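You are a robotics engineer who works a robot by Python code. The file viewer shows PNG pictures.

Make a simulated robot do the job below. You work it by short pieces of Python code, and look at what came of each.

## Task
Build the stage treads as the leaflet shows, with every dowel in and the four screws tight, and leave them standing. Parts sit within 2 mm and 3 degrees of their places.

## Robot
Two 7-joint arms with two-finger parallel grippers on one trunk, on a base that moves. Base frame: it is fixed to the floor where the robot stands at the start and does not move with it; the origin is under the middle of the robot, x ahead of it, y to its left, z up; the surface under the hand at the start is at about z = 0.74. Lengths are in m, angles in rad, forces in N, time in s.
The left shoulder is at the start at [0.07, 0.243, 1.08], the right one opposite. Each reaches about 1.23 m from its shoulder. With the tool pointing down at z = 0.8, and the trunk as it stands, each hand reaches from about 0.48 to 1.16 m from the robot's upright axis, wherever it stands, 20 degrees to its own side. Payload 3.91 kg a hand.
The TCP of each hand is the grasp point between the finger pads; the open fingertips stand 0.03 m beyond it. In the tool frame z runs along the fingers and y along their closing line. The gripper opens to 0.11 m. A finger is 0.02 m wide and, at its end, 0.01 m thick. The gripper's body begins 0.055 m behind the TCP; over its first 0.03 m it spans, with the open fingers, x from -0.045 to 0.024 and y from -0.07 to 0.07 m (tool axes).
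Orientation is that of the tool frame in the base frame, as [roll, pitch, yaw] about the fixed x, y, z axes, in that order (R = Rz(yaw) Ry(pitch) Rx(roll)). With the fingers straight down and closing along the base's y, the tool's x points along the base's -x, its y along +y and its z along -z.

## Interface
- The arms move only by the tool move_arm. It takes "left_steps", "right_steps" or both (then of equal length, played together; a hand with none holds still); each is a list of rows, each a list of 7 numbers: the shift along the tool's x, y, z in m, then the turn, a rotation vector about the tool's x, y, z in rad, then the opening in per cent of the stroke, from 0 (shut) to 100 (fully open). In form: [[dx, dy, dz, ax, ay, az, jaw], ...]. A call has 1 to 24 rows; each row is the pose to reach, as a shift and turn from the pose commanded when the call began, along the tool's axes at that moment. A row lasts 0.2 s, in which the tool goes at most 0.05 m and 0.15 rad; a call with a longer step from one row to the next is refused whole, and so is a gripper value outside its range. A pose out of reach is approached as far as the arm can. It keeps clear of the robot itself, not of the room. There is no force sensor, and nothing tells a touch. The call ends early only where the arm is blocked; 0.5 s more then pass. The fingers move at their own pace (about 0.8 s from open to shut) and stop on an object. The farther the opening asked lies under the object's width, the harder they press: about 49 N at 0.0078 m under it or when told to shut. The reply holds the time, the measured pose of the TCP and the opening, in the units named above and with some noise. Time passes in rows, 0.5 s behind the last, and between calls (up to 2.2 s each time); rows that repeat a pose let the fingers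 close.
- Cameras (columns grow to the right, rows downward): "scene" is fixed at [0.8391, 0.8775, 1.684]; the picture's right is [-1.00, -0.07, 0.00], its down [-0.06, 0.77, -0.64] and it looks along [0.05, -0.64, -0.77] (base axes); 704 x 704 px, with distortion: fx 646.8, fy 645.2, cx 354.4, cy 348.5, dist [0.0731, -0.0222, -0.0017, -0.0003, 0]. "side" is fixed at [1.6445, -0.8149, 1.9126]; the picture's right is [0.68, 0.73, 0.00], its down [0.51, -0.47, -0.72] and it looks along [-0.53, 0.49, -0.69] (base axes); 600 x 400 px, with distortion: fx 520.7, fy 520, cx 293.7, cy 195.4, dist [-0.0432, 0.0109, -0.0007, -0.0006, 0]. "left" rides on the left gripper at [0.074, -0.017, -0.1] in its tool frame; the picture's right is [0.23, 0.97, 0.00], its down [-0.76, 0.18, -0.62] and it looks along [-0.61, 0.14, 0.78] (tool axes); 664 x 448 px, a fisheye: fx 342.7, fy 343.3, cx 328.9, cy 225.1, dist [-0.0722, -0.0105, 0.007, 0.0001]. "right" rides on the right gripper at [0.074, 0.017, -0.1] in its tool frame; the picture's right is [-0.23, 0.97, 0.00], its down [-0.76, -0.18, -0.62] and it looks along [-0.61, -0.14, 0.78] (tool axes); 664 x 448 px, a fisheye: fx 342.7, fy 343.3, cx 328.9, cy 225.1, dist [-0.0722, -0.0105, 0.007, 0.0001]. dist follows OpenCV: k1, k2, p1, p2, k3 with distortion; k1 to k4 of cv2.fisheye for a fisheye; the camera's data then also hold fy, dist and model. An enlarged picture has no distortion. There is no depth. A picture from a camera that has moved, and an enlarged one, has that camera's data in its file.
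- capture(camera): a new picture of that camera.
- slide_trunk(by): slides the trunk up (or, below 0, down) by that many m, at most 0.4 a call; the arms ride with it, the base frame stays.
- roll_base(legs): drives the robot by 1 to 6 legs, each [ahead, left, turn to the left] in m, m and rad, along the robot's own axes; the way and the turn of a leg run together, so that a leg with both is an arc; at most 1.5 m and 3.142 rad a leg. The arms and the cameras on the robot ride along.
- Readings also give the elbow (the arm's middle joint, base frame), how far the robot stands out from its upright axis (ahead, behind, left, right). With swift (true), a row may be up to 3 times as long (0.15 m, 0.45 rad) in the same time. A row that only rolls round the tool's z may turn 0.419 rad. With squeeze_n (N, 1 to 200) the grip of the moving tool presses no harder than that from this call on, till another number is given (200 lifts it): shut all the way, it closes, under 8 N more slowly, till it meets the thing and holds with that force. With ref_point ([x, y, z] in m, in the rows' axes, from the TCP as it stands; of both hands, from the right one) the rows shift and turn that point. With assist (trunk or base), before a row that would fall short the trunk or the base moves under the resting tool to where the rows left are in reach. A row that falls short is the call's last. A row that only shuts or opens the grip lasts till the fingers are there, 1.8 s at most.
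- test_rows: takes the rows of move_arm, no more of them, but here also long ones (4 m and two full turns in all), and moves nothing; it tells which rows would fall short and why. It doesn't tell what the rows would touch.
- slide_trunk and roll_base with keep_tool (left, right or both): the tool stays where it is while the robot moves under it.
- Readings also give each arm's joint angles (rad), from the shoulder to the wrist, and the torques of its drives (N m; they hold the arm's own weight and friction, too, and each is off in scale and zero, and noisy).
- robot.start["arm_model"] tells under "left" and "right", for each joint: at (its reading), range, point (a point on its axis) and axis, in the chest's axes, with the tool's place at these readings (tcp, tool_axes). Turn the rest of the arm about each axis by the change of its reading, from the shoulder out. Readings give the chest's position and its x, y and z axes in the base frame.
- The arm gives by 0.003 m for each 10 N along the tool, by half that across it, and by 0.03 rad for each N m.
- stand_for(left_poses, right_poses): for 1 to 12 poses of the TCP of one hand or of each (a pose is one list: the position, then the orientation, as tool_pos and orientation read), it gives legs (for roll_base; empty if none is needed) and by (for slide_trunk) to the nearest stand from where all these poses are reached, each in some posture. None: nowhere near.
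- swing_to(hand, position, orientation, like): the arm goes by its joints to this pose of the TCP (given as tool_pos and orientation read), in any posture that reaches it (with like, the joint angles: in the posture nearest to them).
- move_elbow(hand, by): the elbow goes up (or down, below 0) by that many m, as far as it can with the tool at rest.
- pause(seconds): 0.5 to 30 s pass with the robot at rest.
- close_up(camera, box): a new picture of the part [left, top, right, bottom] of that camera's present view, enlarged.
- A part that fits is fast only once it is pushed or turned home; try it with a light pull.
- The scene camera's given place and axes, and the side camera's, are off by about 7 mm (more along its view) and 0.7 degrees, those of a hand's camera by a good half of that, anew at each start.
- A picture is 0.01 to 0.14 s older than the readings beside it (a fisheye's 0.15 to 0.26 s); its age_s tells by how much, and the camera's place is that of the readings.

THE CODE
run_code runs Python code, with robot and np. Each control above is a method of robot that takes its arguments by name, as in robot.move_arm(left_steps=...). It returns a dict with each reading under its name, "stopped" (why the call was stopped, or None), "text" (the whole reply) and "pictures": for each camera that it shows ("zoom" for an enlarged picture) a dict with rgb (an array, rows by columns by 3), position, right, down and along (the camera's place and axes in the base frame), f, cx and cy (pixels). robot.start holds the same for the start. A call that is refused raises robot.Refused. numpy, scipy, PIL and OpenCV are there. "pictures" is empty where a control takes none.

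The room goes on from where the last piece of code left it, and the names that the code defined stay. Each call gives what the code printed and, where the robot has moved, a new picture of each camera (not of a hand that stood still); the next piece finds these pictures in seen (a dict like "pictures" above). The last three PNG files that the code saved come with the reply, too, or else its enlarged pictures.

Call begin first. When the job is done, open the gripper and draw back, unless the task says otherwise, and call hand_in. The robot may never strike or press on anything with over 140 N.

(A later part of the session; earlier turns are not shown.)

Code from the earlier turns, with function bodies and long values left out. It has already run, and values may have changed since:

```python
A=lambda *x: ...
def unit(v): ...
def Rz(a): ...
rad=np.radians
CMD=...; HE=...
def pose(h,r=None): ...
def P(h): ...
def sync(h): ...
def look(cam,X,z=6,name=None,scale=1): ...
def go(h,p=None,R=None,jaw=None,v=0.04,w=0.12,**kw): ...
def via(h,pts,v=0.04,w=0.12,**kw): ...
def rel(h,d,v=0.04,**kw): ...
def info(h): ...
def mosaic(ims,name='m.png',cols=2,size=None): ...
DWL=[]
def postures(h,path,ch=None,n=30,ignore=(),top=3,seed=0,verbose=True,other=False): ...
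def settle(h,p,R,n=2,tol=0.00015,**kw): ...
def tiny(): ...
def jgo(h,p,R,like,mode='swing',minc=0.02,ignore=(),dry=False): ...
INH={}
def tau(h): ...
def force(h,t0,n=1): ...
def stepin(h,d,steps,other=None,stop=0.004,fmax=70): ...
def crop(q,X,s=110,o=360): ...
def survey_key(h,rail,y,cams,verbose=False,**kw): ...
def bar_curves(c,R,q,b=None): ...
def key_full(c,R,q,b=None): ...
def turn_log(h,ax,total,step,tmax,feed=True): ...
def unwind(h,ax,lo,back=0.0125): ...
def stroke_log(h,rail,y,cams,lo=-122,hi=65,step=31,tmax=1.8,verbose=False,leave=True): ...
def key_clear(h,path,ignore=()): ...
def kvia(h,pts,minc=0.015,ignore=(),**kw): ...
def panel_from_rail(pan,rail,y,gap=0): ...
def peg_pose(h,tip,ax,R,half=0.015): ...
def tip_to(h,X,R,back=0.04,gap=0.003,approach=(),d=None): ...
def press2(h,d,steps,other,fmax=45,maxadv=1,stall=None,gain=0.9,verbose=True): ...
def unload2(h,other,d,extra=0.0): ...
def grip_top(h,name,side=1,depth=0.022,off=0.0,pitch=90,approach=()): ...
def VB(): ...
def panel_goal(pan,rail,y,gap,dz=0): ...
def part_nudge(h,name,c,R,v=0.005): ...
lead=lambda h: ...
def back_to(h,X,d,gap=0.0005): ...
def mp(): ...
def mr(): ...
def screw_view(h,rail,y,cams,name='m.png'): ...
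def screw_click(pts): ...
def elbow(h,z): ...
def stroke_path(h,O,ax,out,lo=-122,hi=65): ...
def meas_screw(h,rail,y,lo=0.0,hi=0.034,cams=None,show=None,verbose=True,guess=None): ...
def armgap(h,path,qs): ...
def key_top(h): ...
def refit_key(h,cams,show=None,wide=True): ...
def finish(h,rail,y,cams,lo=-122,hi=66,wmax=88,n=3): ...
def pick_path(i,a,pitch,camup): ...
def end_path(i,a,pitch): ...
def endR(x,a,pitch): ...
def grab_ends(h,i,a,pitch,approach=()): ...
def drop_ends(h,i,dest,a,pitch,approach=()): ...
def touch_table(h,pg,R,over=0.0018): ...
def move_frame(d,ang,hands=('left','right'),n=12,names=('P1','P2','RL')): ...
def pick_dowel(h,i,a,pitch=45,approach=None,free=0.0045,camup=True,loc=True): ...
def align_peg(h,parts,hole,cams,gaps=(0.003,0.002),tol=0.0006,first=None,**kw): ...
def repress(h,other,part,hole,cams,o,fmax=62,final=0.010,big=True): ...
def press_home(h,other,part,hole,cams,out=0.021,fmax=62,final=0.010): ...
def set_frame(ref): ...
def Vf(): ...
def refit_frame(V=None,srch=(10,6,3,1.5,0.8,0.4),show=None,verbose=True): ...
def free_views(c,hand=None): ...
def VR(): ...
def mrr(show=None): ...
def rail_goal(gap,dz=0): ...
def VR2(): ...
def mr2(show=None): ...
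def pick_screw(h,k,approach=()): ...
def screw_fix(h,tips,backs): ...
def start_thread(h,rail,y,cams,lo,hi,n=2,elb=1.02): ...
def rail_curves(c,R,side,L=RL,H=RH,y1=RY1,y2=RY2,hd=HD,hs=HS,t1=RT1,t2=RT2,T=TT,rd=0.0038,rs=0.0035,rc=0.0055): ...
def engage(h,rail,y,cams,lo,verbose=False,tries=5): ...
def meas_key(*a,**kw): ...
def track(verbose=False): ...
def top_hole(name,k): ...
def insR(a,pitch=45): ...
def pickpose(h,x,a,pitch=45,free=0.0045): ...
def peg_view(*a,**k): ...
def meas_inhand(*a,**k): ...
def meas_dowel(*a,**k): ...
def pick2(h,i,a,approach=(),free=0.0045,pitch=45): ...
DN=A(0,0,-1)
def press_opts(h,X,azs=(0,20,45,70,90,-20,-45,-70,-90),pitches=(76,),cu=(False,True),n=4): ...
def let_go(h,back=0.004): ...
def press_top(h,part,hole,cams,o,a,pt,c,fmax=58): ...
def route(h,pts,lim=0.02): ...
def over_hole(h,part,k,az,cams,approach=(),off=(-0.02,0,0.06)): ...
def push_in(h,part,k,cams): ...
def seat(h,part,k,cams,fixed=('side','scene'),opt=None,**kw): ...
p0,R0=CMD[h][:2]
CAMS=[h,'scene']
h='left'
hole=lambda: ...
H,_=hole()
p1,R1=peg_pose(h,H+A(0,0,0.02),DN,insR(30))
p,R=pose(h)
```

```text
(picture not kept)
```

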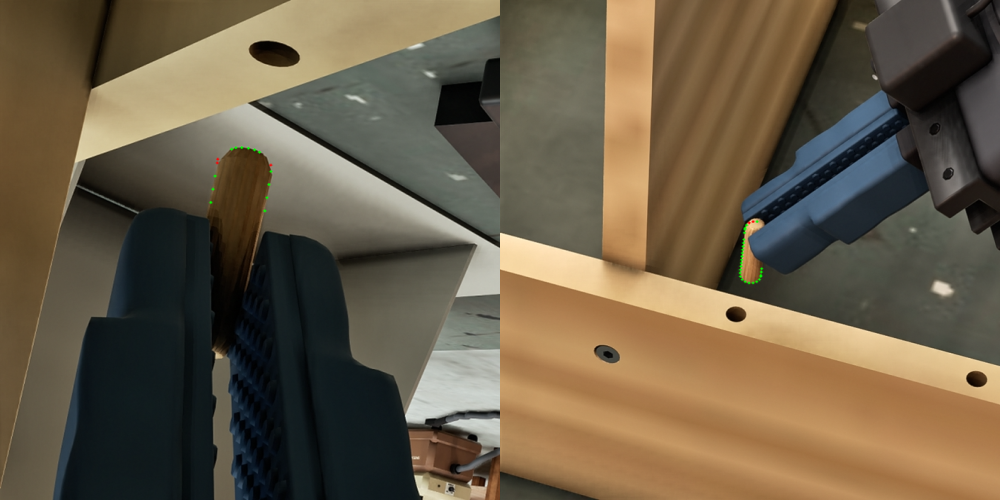

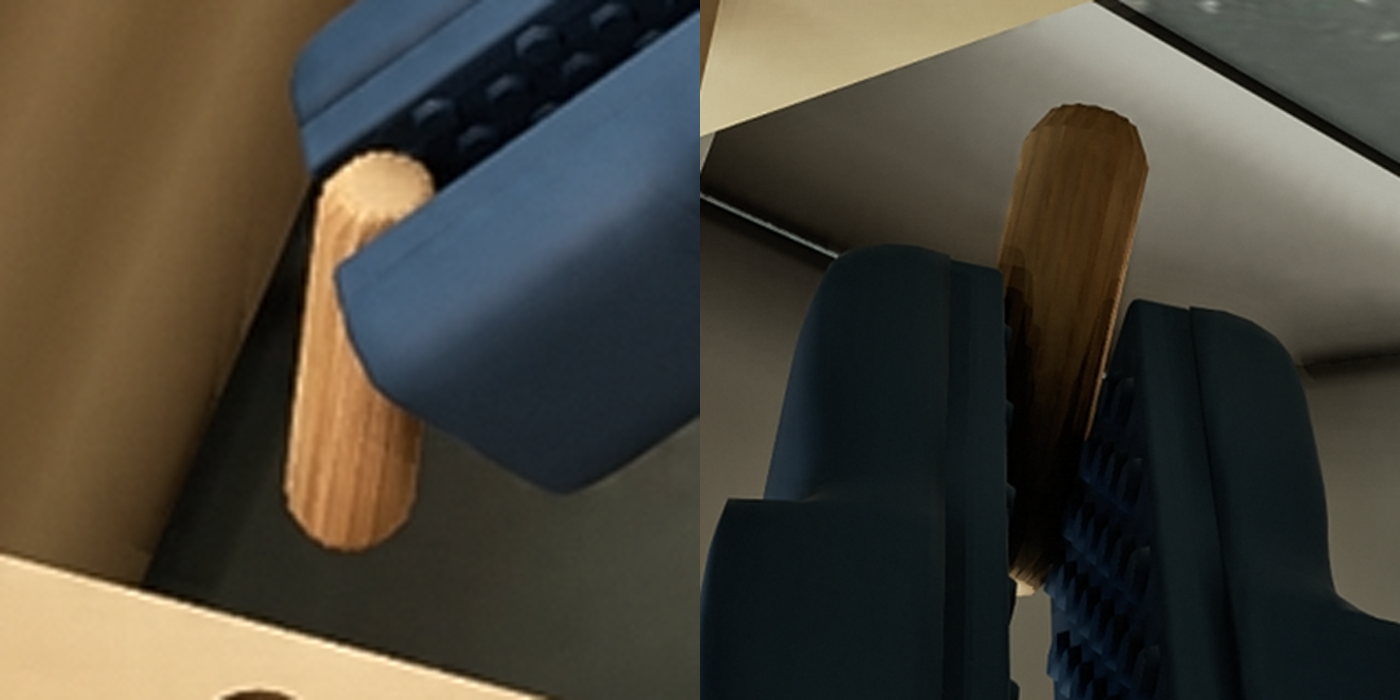

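```python
tiny()
h='left'
p2,R2=peg_pose(h,H+A(0,0,0.008),DN,insR(30)); sync(h); go(h,p2,R2,v=0.012); settle(h,p2,R2,1)
tip,dax,H,hax=align_peg(h,['RL'],hole,CAMS,sig=(.0005,.0003,.0005,.015,.015,.015)); info(h); print(INH[h])
mosaic([crop(q,H+A(0,0,0.008),150 if q['cam'] in HE else 60,600) for q in peg_view.V[:2]],'m.png',2)
```

```text
tip-hole [-0.45 -0.09  7.36] axis err [ 1. -3.  0.] inhand [ 1.5  0.7 36.8]
tip-hole [ 0.23 -0.18  2.93] axis err [ 0. -2.  0.] inhand [ 1.5  0.7 36.7]
left p [0.7204 0.4105 0.9155] z [ 0.608  0.357 -0.709] x [-0.615 -0.352 -0.705] w 6.2 err [ 1.5 -0.2 -0.8] [ 1. -3.  2.] q [-0.99  2.26  0.53  2.09  0.7  -1.09  2.04] elb [0.34 0.65 1.36]
(array([0.0015, 0.0007, 0.0367]), array([ 0.7039, -0.0061,  0.7102]))
at 3569 s; pictures: scene, left, side, t.png, a.png, m.png
```

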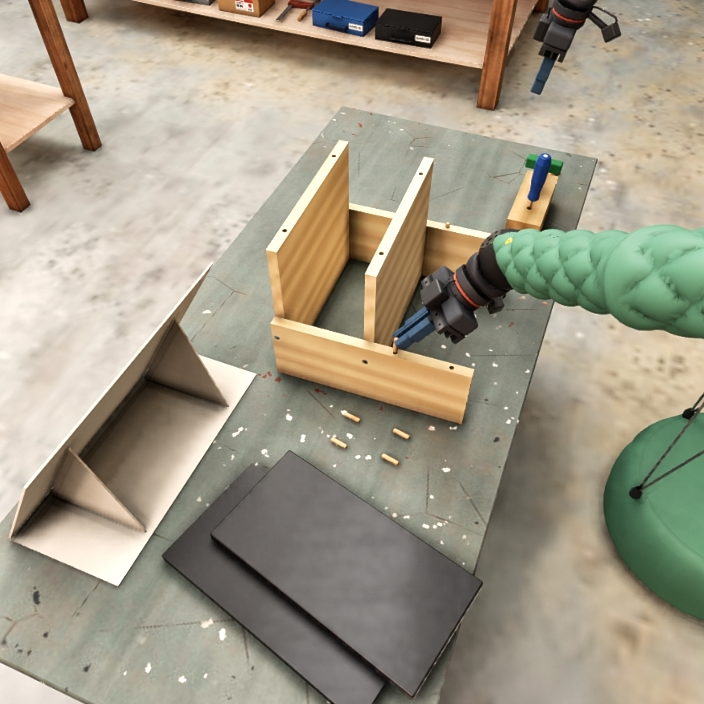

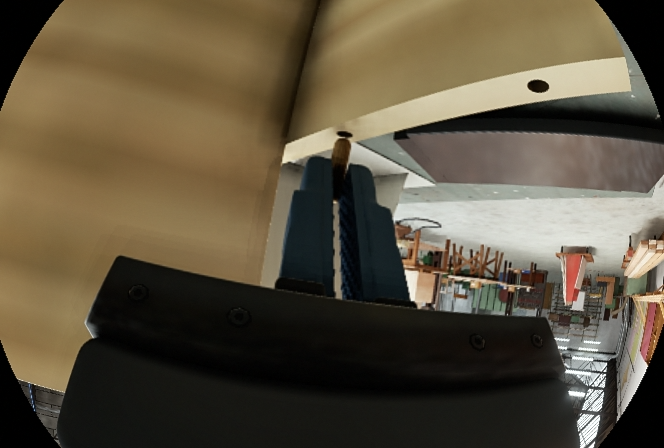

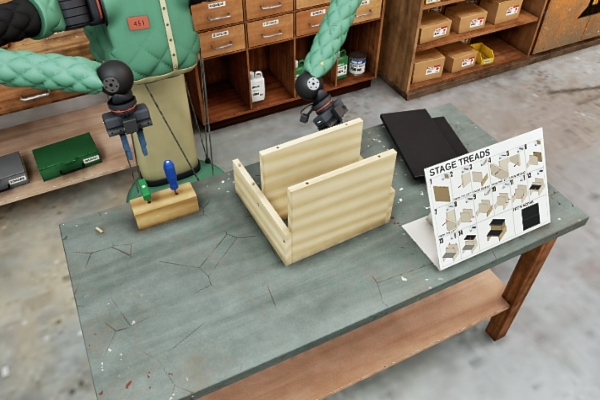

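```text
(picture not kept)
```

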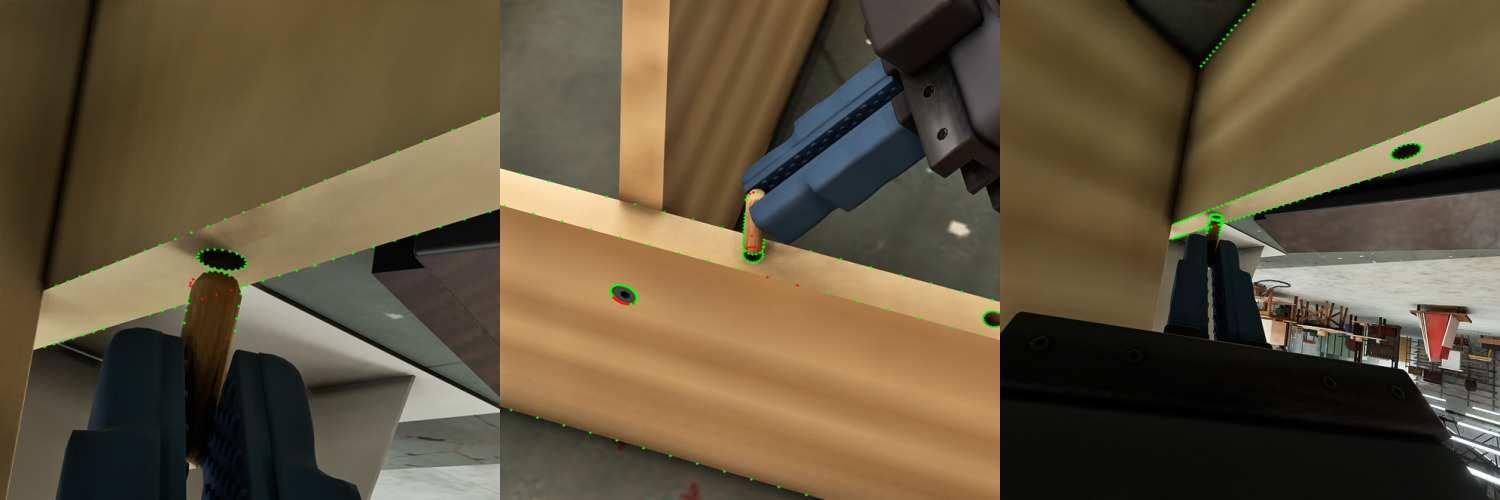

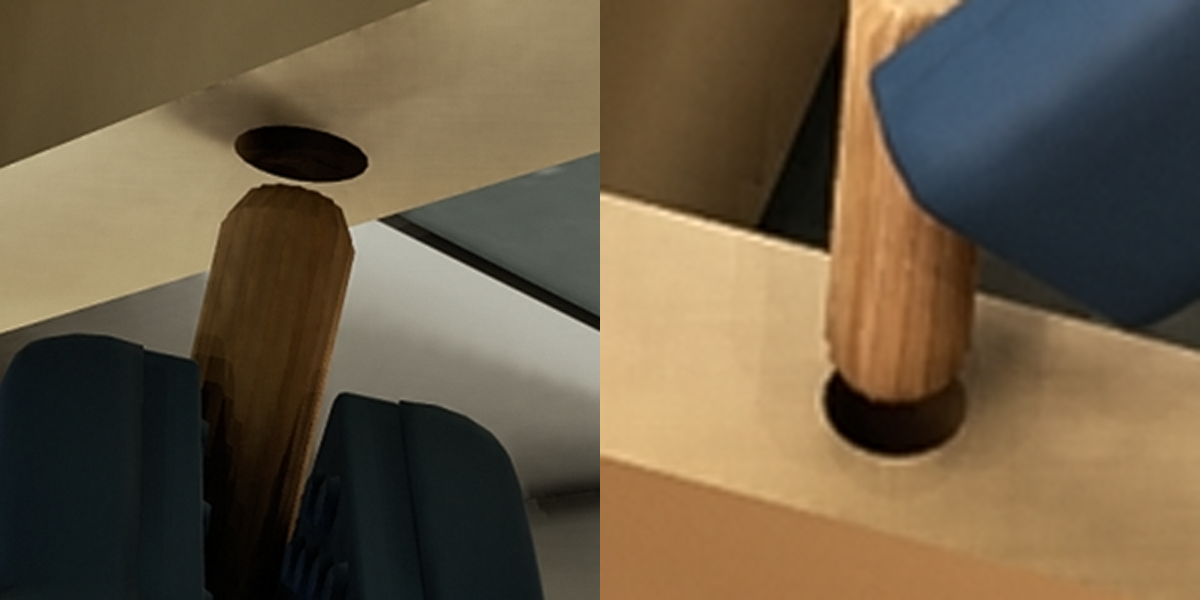

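```python
tiny()
h='left'; seat(h,'RL',1,CAMS,fixed=('scene',),azs=(0,-20,-45,15),pitches=(76,72))
```

```text
cmd:adv 2.0:-0.2(-0N) 4.0:2.4(-1N) 6.0:5.7(2N) 8.0:5.9(4N) 10.0:6.5(4N) 12.0:10.7(3N) 14.0:11.0(9N) lateral [-1.3  1.2  0. ]
tip-hole [-0.43  0.92 -7.82] axis err [-2.  6.  0.] inhand [ 1.   0.6 37.1]
dowel out 24.54 lateral [0.16 0.06 0.  ] [(135, 150), (161, 168)]
(-20, 72, False, np.float64(0.27), 0.0208, array([-0.88,  2.27,  0.39,  1.87,  1.73, -0.6 ,  0.39]))
cmd:adv 4.0:2.9(3N) 8.0:5.1(11N) 12.0:6.6(16N) 16.0:7.8(18N) 19.0:10.8(21N) 22.0:11.3(25N) 25.0:12.5(26N) 28.0:15.6(33N) 31.0:15.1(35N) 34.0:17.0(36N) 37.0:18.3(40N) 40.0:18.3(47N) 43.0:18.4(56N) 46.0:17.8(58N) lateral [-0.9 -1.4  0. ]
tips over edge 10.5
dowel out 9.77 lateral [ 0.13 -0.06  0.  ] [(120, 131)]
at 3592 s; pictures: scene, left, side, t.png, a.png, f.png
```

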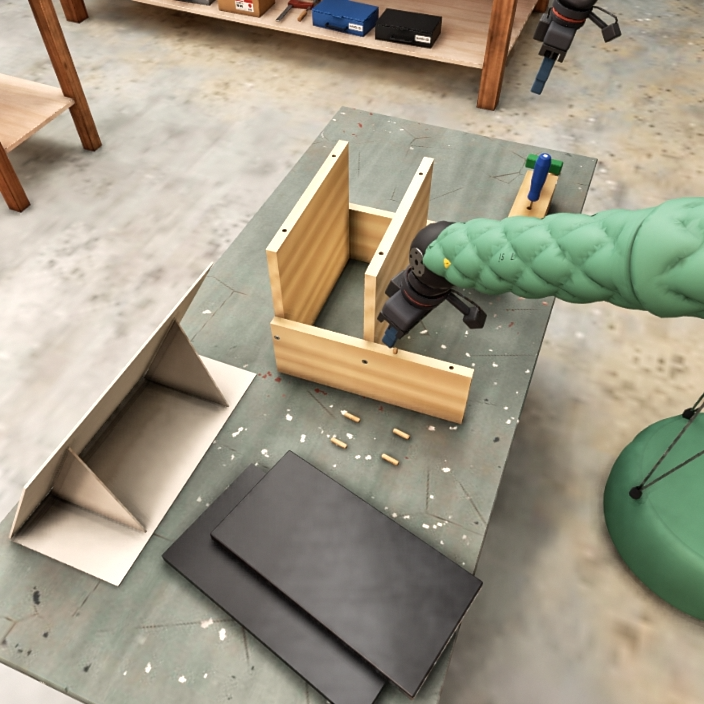

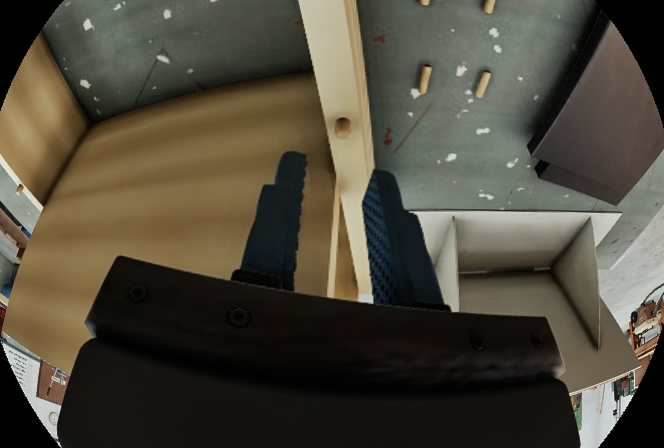

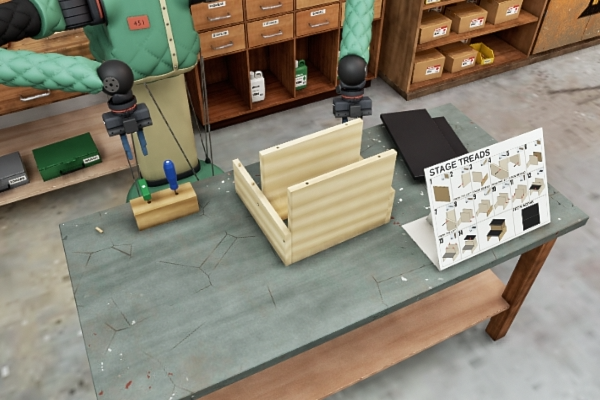

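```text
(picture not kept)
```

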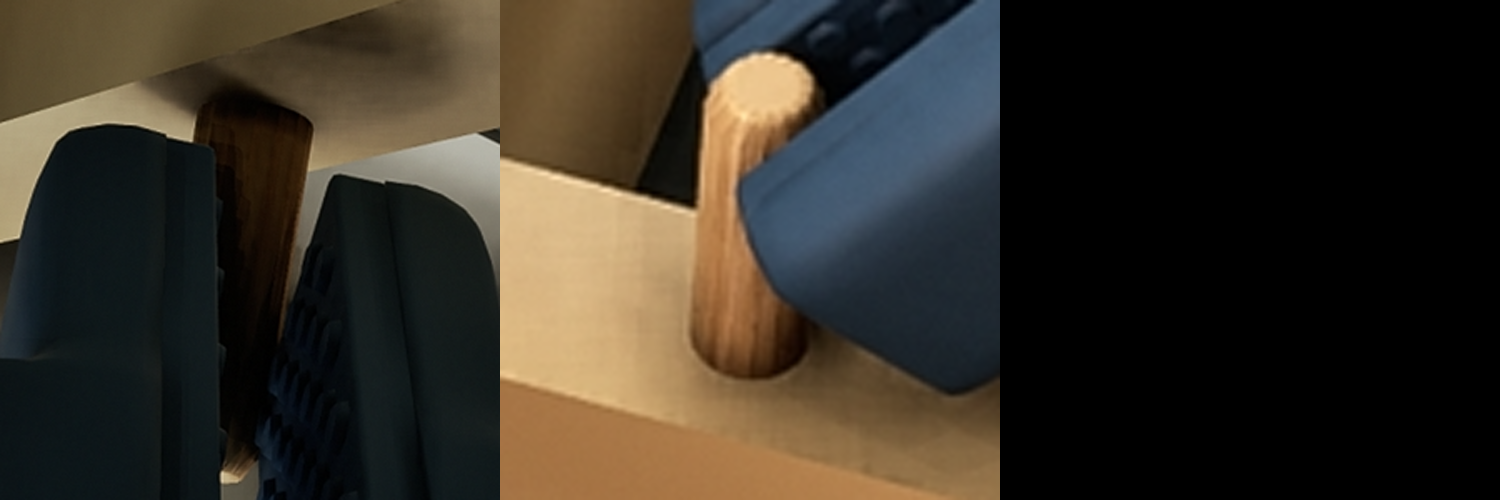

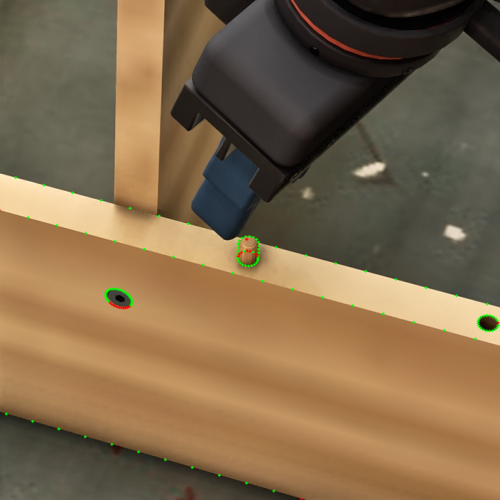

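```python
tiny()
src='''
def touch_table(h,pg,R,over=0.0028):
    sync(h); settle(h,pg+A(0,0,0.012),R,2,tol=0.0005); rel(h,[0,0,-0.006],v=0.008,safe=False); t0=tau(h); p0=P(h); c0=CMD[h][0].copy()
    for n in range(1,16):
        go(h,c0-A(0,0,0.001*n),safe=False); lag=0.001*n-(p0-P(h))[2]; F=-force(h,t0)[2]
        if lag>over and (F>8 or lag>0.0048): break
    print('touch dz %.1f lag %.1f F %.0f'%((P(h)[2]-pg[2])*1000,lag*1000,F),end=' ')
    if lag>0.003: rel(h,[0,0,lag-0.003],safe=False)
'''
exec(src); open('lib4.py','a').write(src)
h='left'
via(h,[(P(h)+A(-0.03,0.03,0.06),None),(A(0.70,0.60,1.02),None)]); info(h)
p,R=pickpose(h,DWL[9],-11); pf=A(0.70,0.58,0.97)
o=postures(h,[(pf,R),(p+A(0,0,0.1),R),(p,R)],top=4,n=24)
like=[0.45,1.25,-0.6,1.95,0.85,-0.8,-2.6]
jgo(h,pf,R,like,dry=True); jgo(h,pf,R,like,mode='swing'); info(h)
```

```text
left p [0.7029 0.5995 1.0191] z [ 0.289 -0.101 -0.952] x [-0.896  0.322 -0.306] w 28.1 err [ 2.9 -0.5 -0.9] [ 4. -3. -2.] q [-0.58  1.96  0.34  1.78  1.84 -0.93 -0.  ] elb [0.18 0.74 1.36]
 1.54 [ 0.55  1.45 -0.65  1.93 -1.96  0.77  0.37] -> [ 0.36  1.35 -0.77  1.9  -2.35  0.56  0.6 ] marg 0.52 j5 j6 0.56 clr 0.113 self 0.28 jump 0.24
 1.45 [ 0.94  1.48 -1.07  1.93 -1.95  0.72  0.4 ] -> [ 0.74  1.4  -1.21  1.9  -2.4   0.49  0.74] marg 0.46 j5 j6 0.49 clr 0.113 self 0.28 jump 0.26
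 1.42 [ 0.34  0.47  0.39  1.93 -2.44  1.66 -0.28] -> [ 0.09  0.32  0.4   1.9  -2.51  1.38 -0.42] marg 0.32 j6 j6 1.38 clr 0.085 self 0.16 jump 0.16
 1.32 [ 1.49  1.49 -1.66  1.94 -1.94  0.67  0.43] -> [ 1.27  1.4  -1.8   1.9  -2.49  0.43  0.91] marg 0.37 j5 j6 0.43 clr 0.113 self 0.28 jump 0.29
[ 0.48  1.46 -0.56  1.96  1.19 -0.78 -2.77] 24 {}
left p [0.7007 0.5796 0.9705] z [ 0.691 -0.129 -0.712] x [ 0.7   -0.129  0.703] w 28.1 err [ 0.7 -0.4  0.5] [0. 6. 0.] q [ 0.45  1.45 -0.53  1.95  1.18 -0.78 -2.78] elb [0.09 0.78 1.14]
at 3599 s; pictures: scene, left, side, t.png
```

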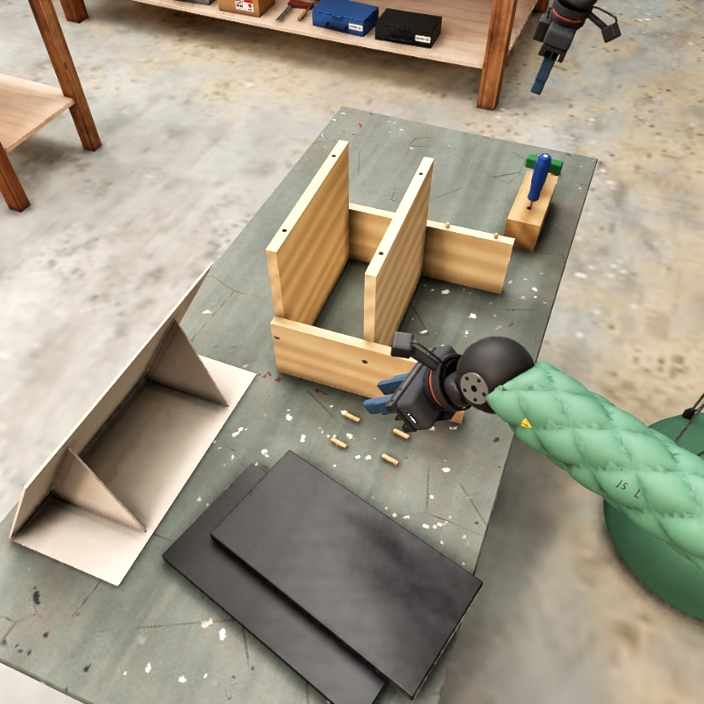

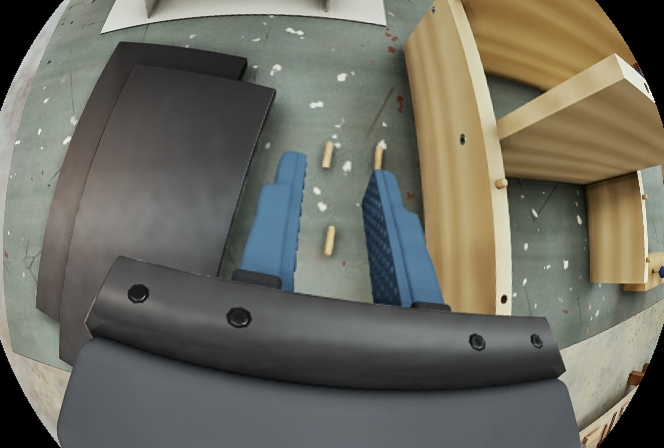

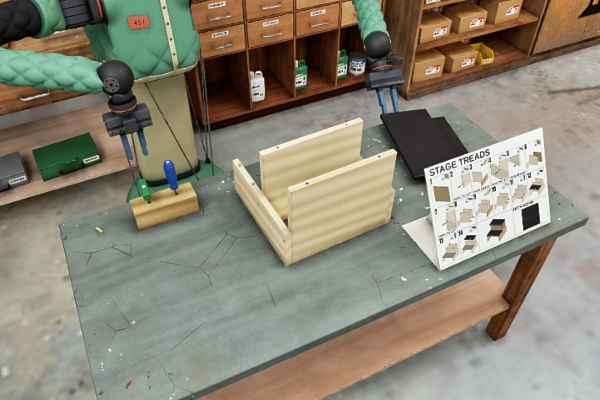

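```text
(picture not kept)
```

```python
tiny()
s=open('lib4.py').read(); i=s.rindex('def pick2'); j=s.index('def press_opts',i)
s=s[i:j].replace("    DWL[i]=x;","    if abs(wrap(d[2],np.pi))>0.04: x[2]=DWL[i][2]\n    DWL[i]=x;")
exec(s); open('lib4.py','a').write(s)
h='left'
p,R=pickpose(h,DWL[9],-11)
pick2(h,9,-11,[(p+A(0,0,0.12),R,18)]); meas_inhand(h,cams=[h,'scene'],show='f.png',yaws=(-0.05,0,0.05))
H,_=top_hole('RL',0); p0=A(0.68,0.58,0.98); R0=CMD[h][1]
for az in (25,15):
    p1,R1=peg_pose(h,H+A(0,0,0.04),DN,insR(az)); route(h,[(P(h)+A(0,0.02,0.1),None),(p0,None),(p0,R0@Rz(rad(-90))),(H+A(0.01,0.07,0.13),R1),(p1,R1)])
```

```text
hand view [-0.4  1.3] 0.2
touch dz 0.5 lag 3.1 F 12 grip 6.0 6.0
(array([ 0.0013, -0.0008,  0.0354]), array([ 0.7024, -0.    ,  0.7118]))
inhand [ 2.18  0.51 36.62] [0.709 0.053 0.704] [(14, 16), (17, 19)]
route {} [ 0.38  1.06 -0.42  2.31  0.47 -1.6   1.21] marg 0.20 j6 0.64
route {} [ 0.34  1.15 -0.41  2.31  0.57 -1.4   1.12] marg 0.20 j6 0.64
at 3611 s; pictures: scene, left, side, t.png, f.png
```

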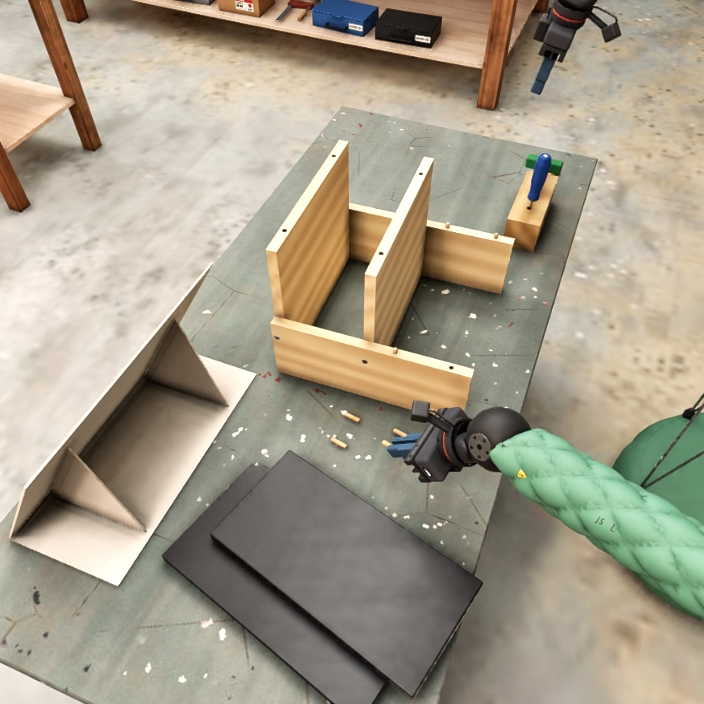

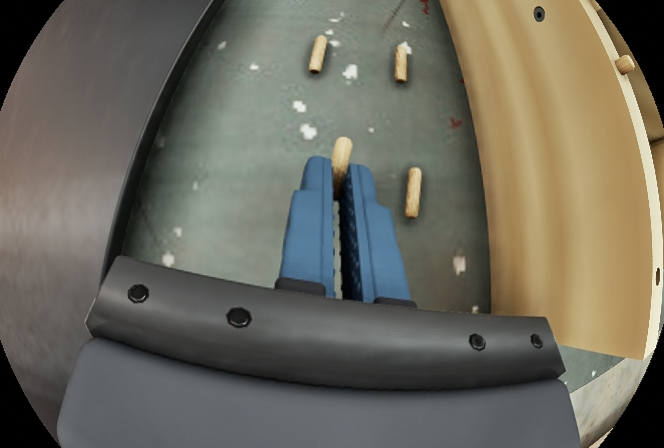

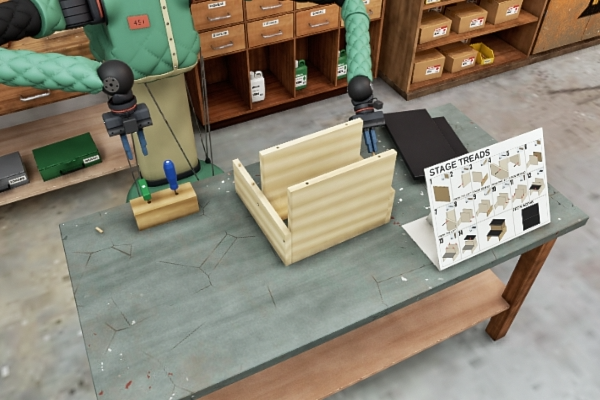

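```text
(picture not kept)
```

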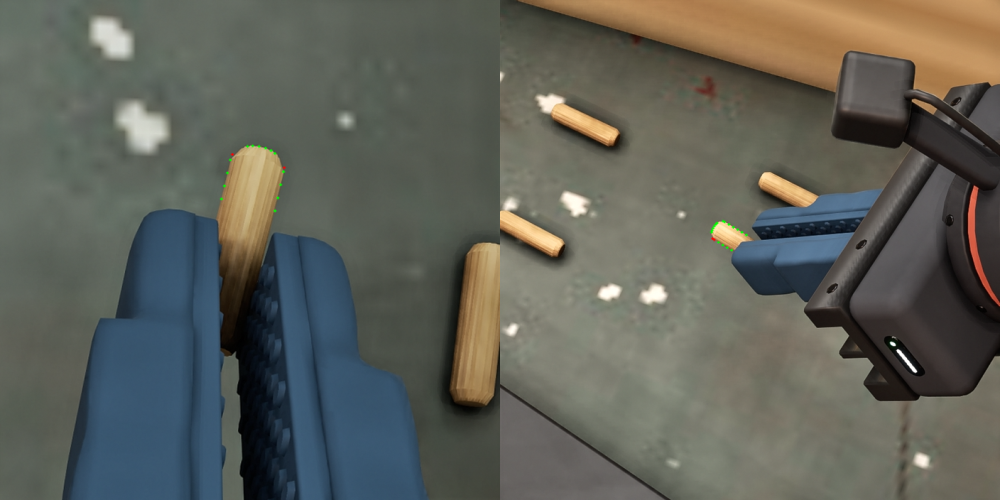

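```python
tiny()
h='left'; CAMS=[h,'scene']
d=over_hole(h,'RL',0,25,CAMS,[(P(h)+A(0,0.02,0.1),None),(p0,None),(p0,R0@Rz(rad(-90))),(H+A(0.01,0.07,0.13),'R')],off=(0.01,0,0.045))
```

```text
route {} [ 0.41  1.04 -0.42  2.29  0.47 -1.6   1.19] marg 0.22 j6 0.64
inhand [ 2.25  0.28 36.85] [0.69  0.064 0.721] [(14, 16), (24, 25)]
tip-hole [-0.32 -1.69  6.87] axis err [-2.  1.  0.] inhand [ 2.2  0.3 37. ]
tip-hole [0.55 0.09 2.39] axis err [-0. -5.  0.] inhand [ 2.2  0.3 37. ]
left p [0.6244 0.4125 0.9162] z [ 0.651  0.249 -0.718] x [-0.633 -0.345 -0.693] w 6.0 err [ 2.4  0.1 -0.9] [ 3. -1.  5.] q [ 0.31  1.04 -0.4   2.29  0.43 -1.54  1.21] elb [0.15 0.7  0.93]
at 3624 s; pictures: scene, left, side, f.png, a.png, m.png
```

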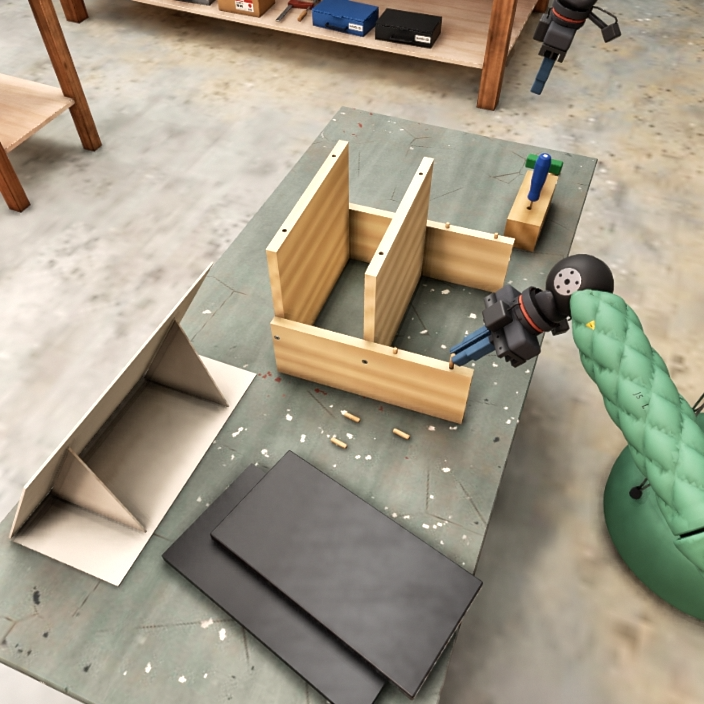

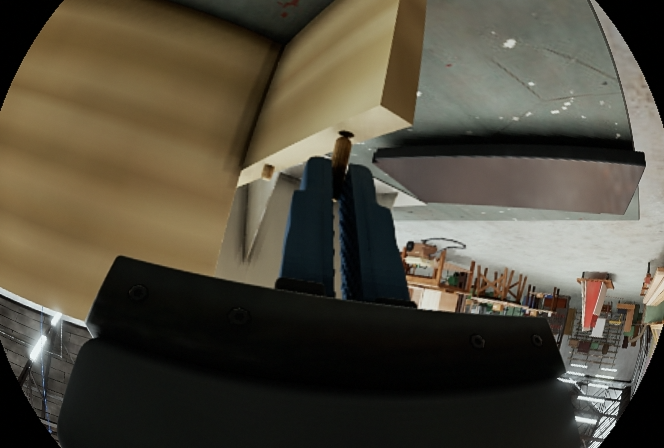

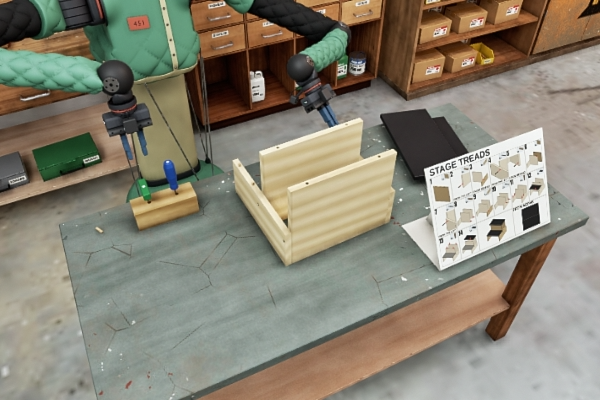

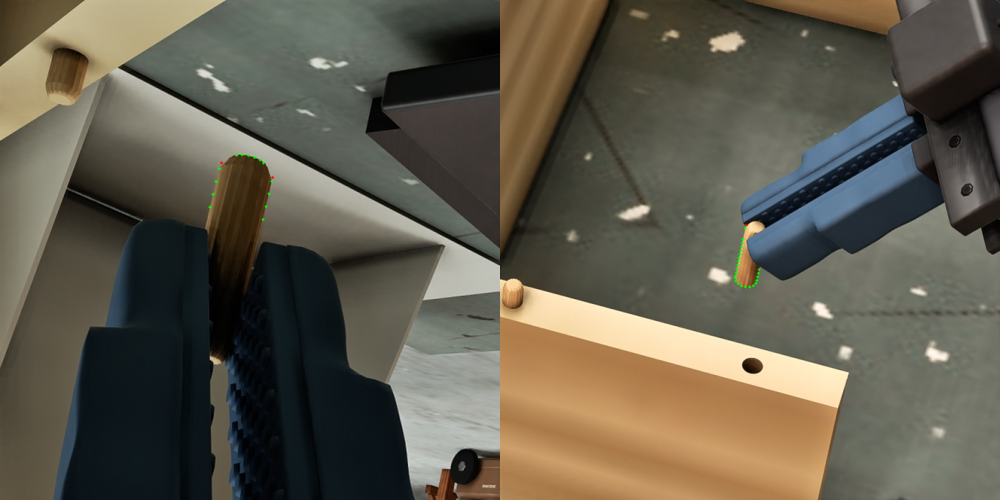

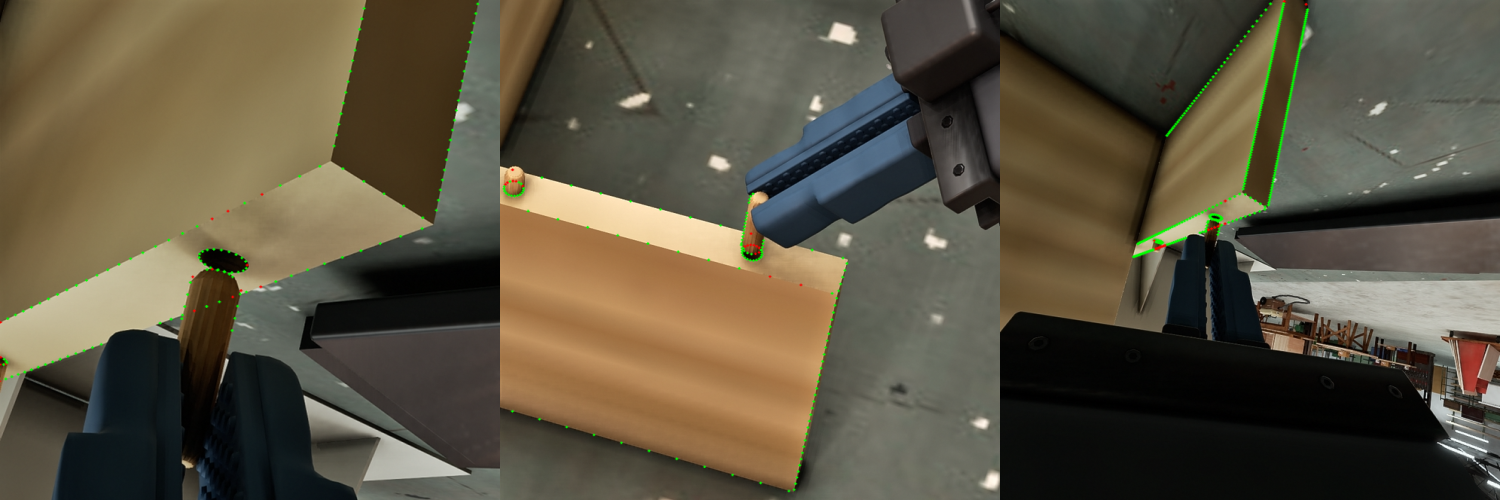

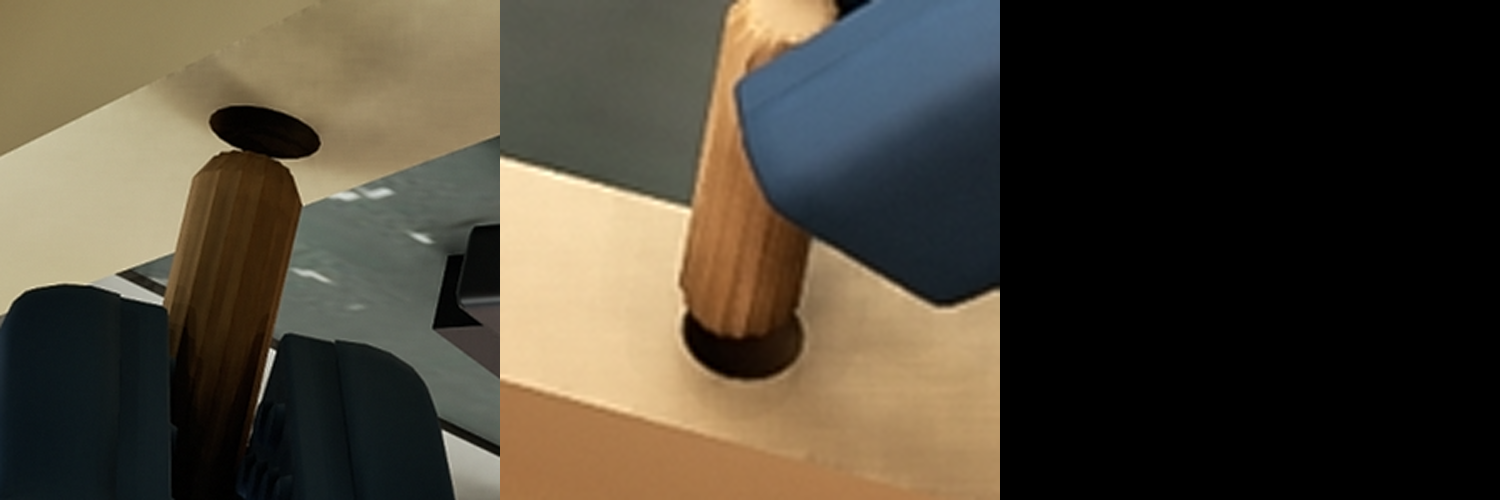

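```python
tiny()
h='left'; seat(h,'RL',0,CAMS,fixed=('scene',),azs=(0,-20,-45,20),pitches=(80,76))
```

```text
cmd:adv 2.0:1.4(2N) 4.0:3.0(2N) 6.0:4.7(2N) 8.0:5.4(1N) 10.0:7.0(4N) 12.0:10.3(2N) 14.0:12.3(3N) lateral [1.5 0.5 0. ]
tip-hole [ -0.04   0.05 -10.04] axis err [ 5. -2.  0.] inhand [ 2.5  0.2 36.7]
dowel out 21.35 lateral [-0.05 -0.08  0.  ] [(108, 113), (271, 279)]
(-20, 76, False, np.float64(0.37), 0.0781, array([ 0.53,  1.09, -0.5 ,  2.05,  1.16, -1.6 ,  0.32]))
NOTE {'stopped in row 1 (left hand)': 'the arm was blocked; the commanded pose is now the measured one'}
STOPPED stopped in row 1 (left hand): the arm was blocked; the commanded pose is now the measured one
Traceback (most recent call last):
  File "code237", line 2, in <module>
    h='left'; seat(h,'RL',0,CAMS,fixed=('scene',),azs=(0,-20,-45,20),pitches=(80,76))
              ~~~~^^^^^^^^^^^^^^^^^^^^^^^^^^^^^^^^^^^^^^^^^^^^^^^^^^^^^^^^^^^^^^^^^^^
Stop: stopped in row 1 (left hand): the arm was blocked; the commanded pose is now the measured one{'stopped in row 1 (left hand)': 'the arm was blocked; the commanded pose is now the measured one'}
at 3645 s; pictures: scene, right, left, side, t.png, a.png
```

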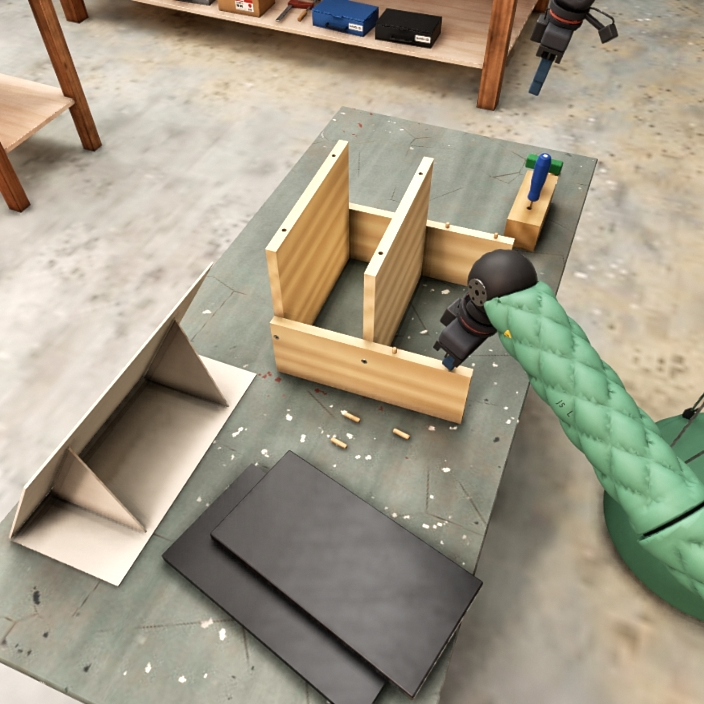

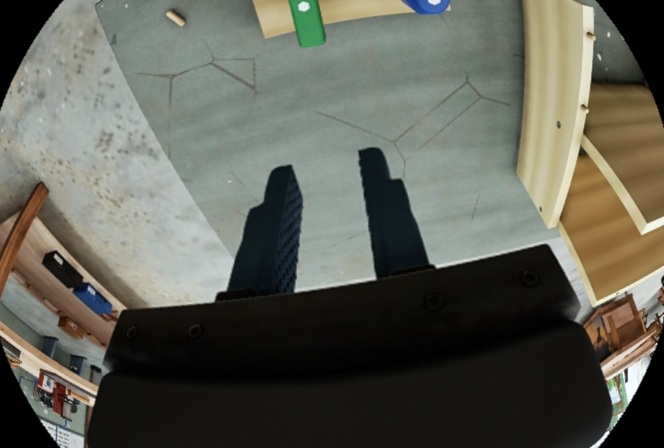

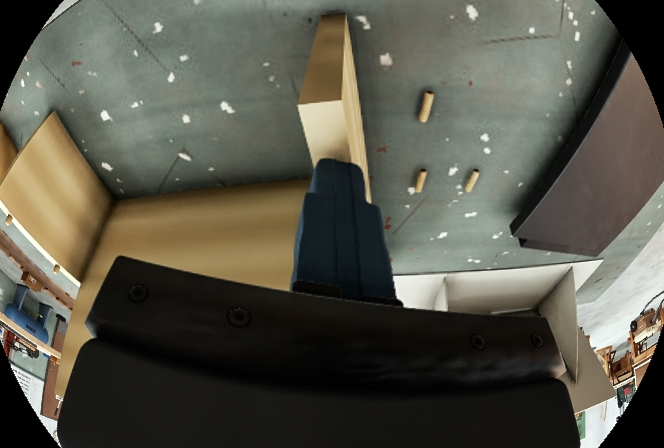

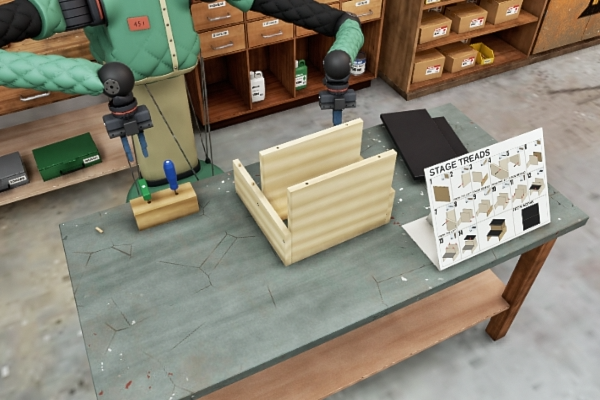

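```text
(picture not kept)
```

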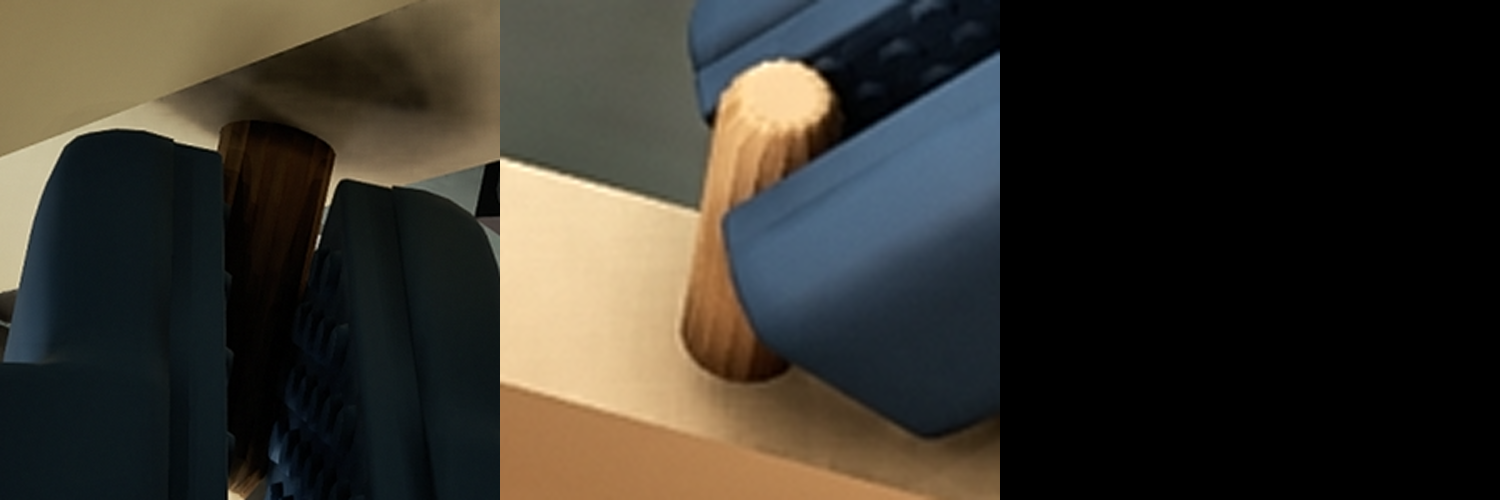

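```python
tiny()
h='left'
print([(round(s*1000),round(a*1000,1),round(F)) for s,a,o,F in stepin.log]); info(h)
hole=lambda:top_hole('RL',0)
rel(h,[0,0,0.012],v=0.008,safe=False); go(h,CMD[h][0]+A(0,0,0.025),jaw=25,v=0.015,safe=False)
o,end=meas_dowel('RL',hole,0.010,['scene',h],show='f.png',psig=(0.0015,0.004),osig=0.0015); track(True)
```

```text
[(4, np.float64(1.8), 3), (8, np.float64(2.9), 8), (12, np.float64(4.4), 13), (16, np.float64(5.7), 17), (19, np.float64(7.4), 20), (22, np.float64(9.7), 22), (25, np.float64(11.0), 25), (28, np.float64(12.9), 29), (31, np.float64(13.0), 33), (34, np.float64(15.4), 33), (37, np.float64(15.2), 37), (40, np.float64(15.2), 44), (43, np.float64(16.2), 50), (46, np.float64(16.4), 55)]
left p [0.6434 0.4276 0.912 ] z [ 0.239 -0.085 -0.967] x [-0.906  0.337 -0.254] w 0.2 err [0. 0. 0.] [0. 0. 0.] q [ 0.53  1.1  -0.48  2.06  1.16 -1.59  0.31] elb [0.19 0.72 0.98]
dowel out 9.70 lateral [-0.05  0.02  0.  ] [(102, 106), (94, 95)]
frame moved [ 1.  -0.6] -3.7 u_mid,v_L [0.7899 0.4348] yaw 28.3 [(361, 377), (660, 717)]
at 3648 s; pictures: scene, right, left, side, t.png, f.png
```

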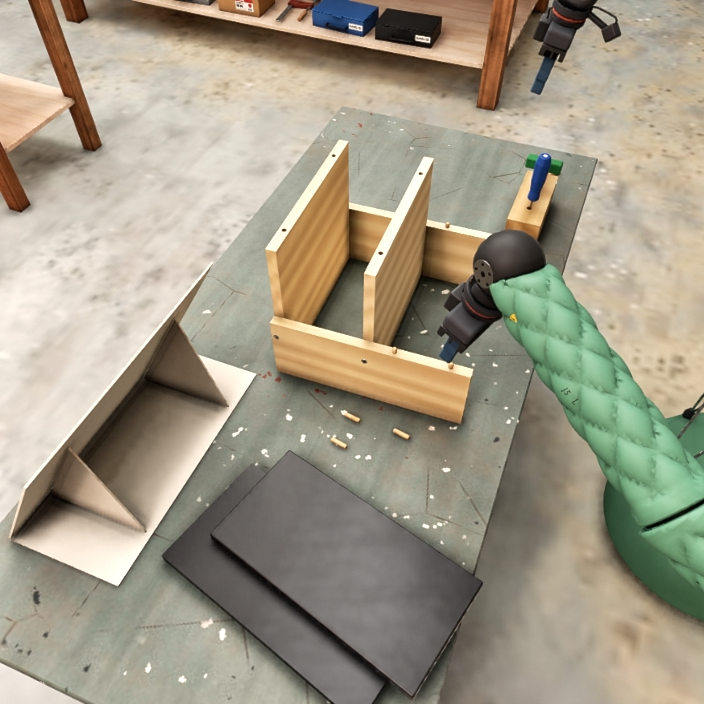

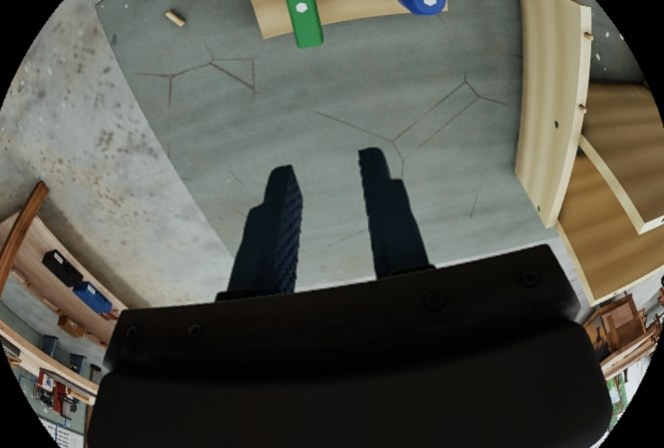

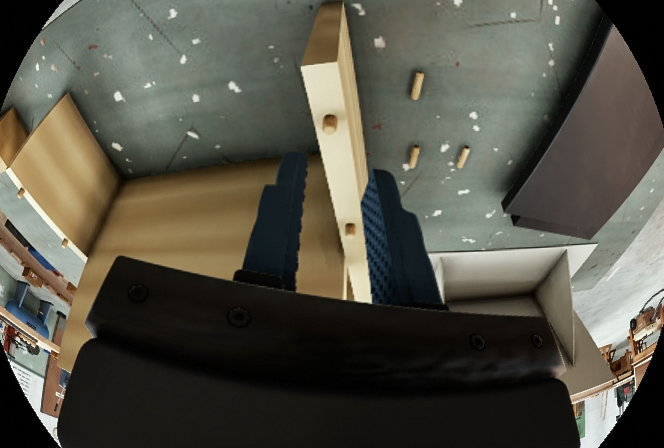

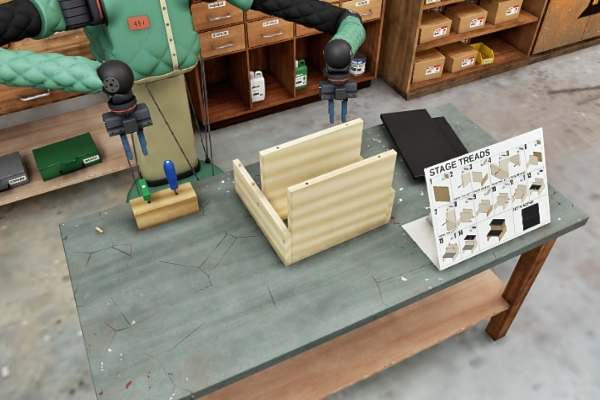

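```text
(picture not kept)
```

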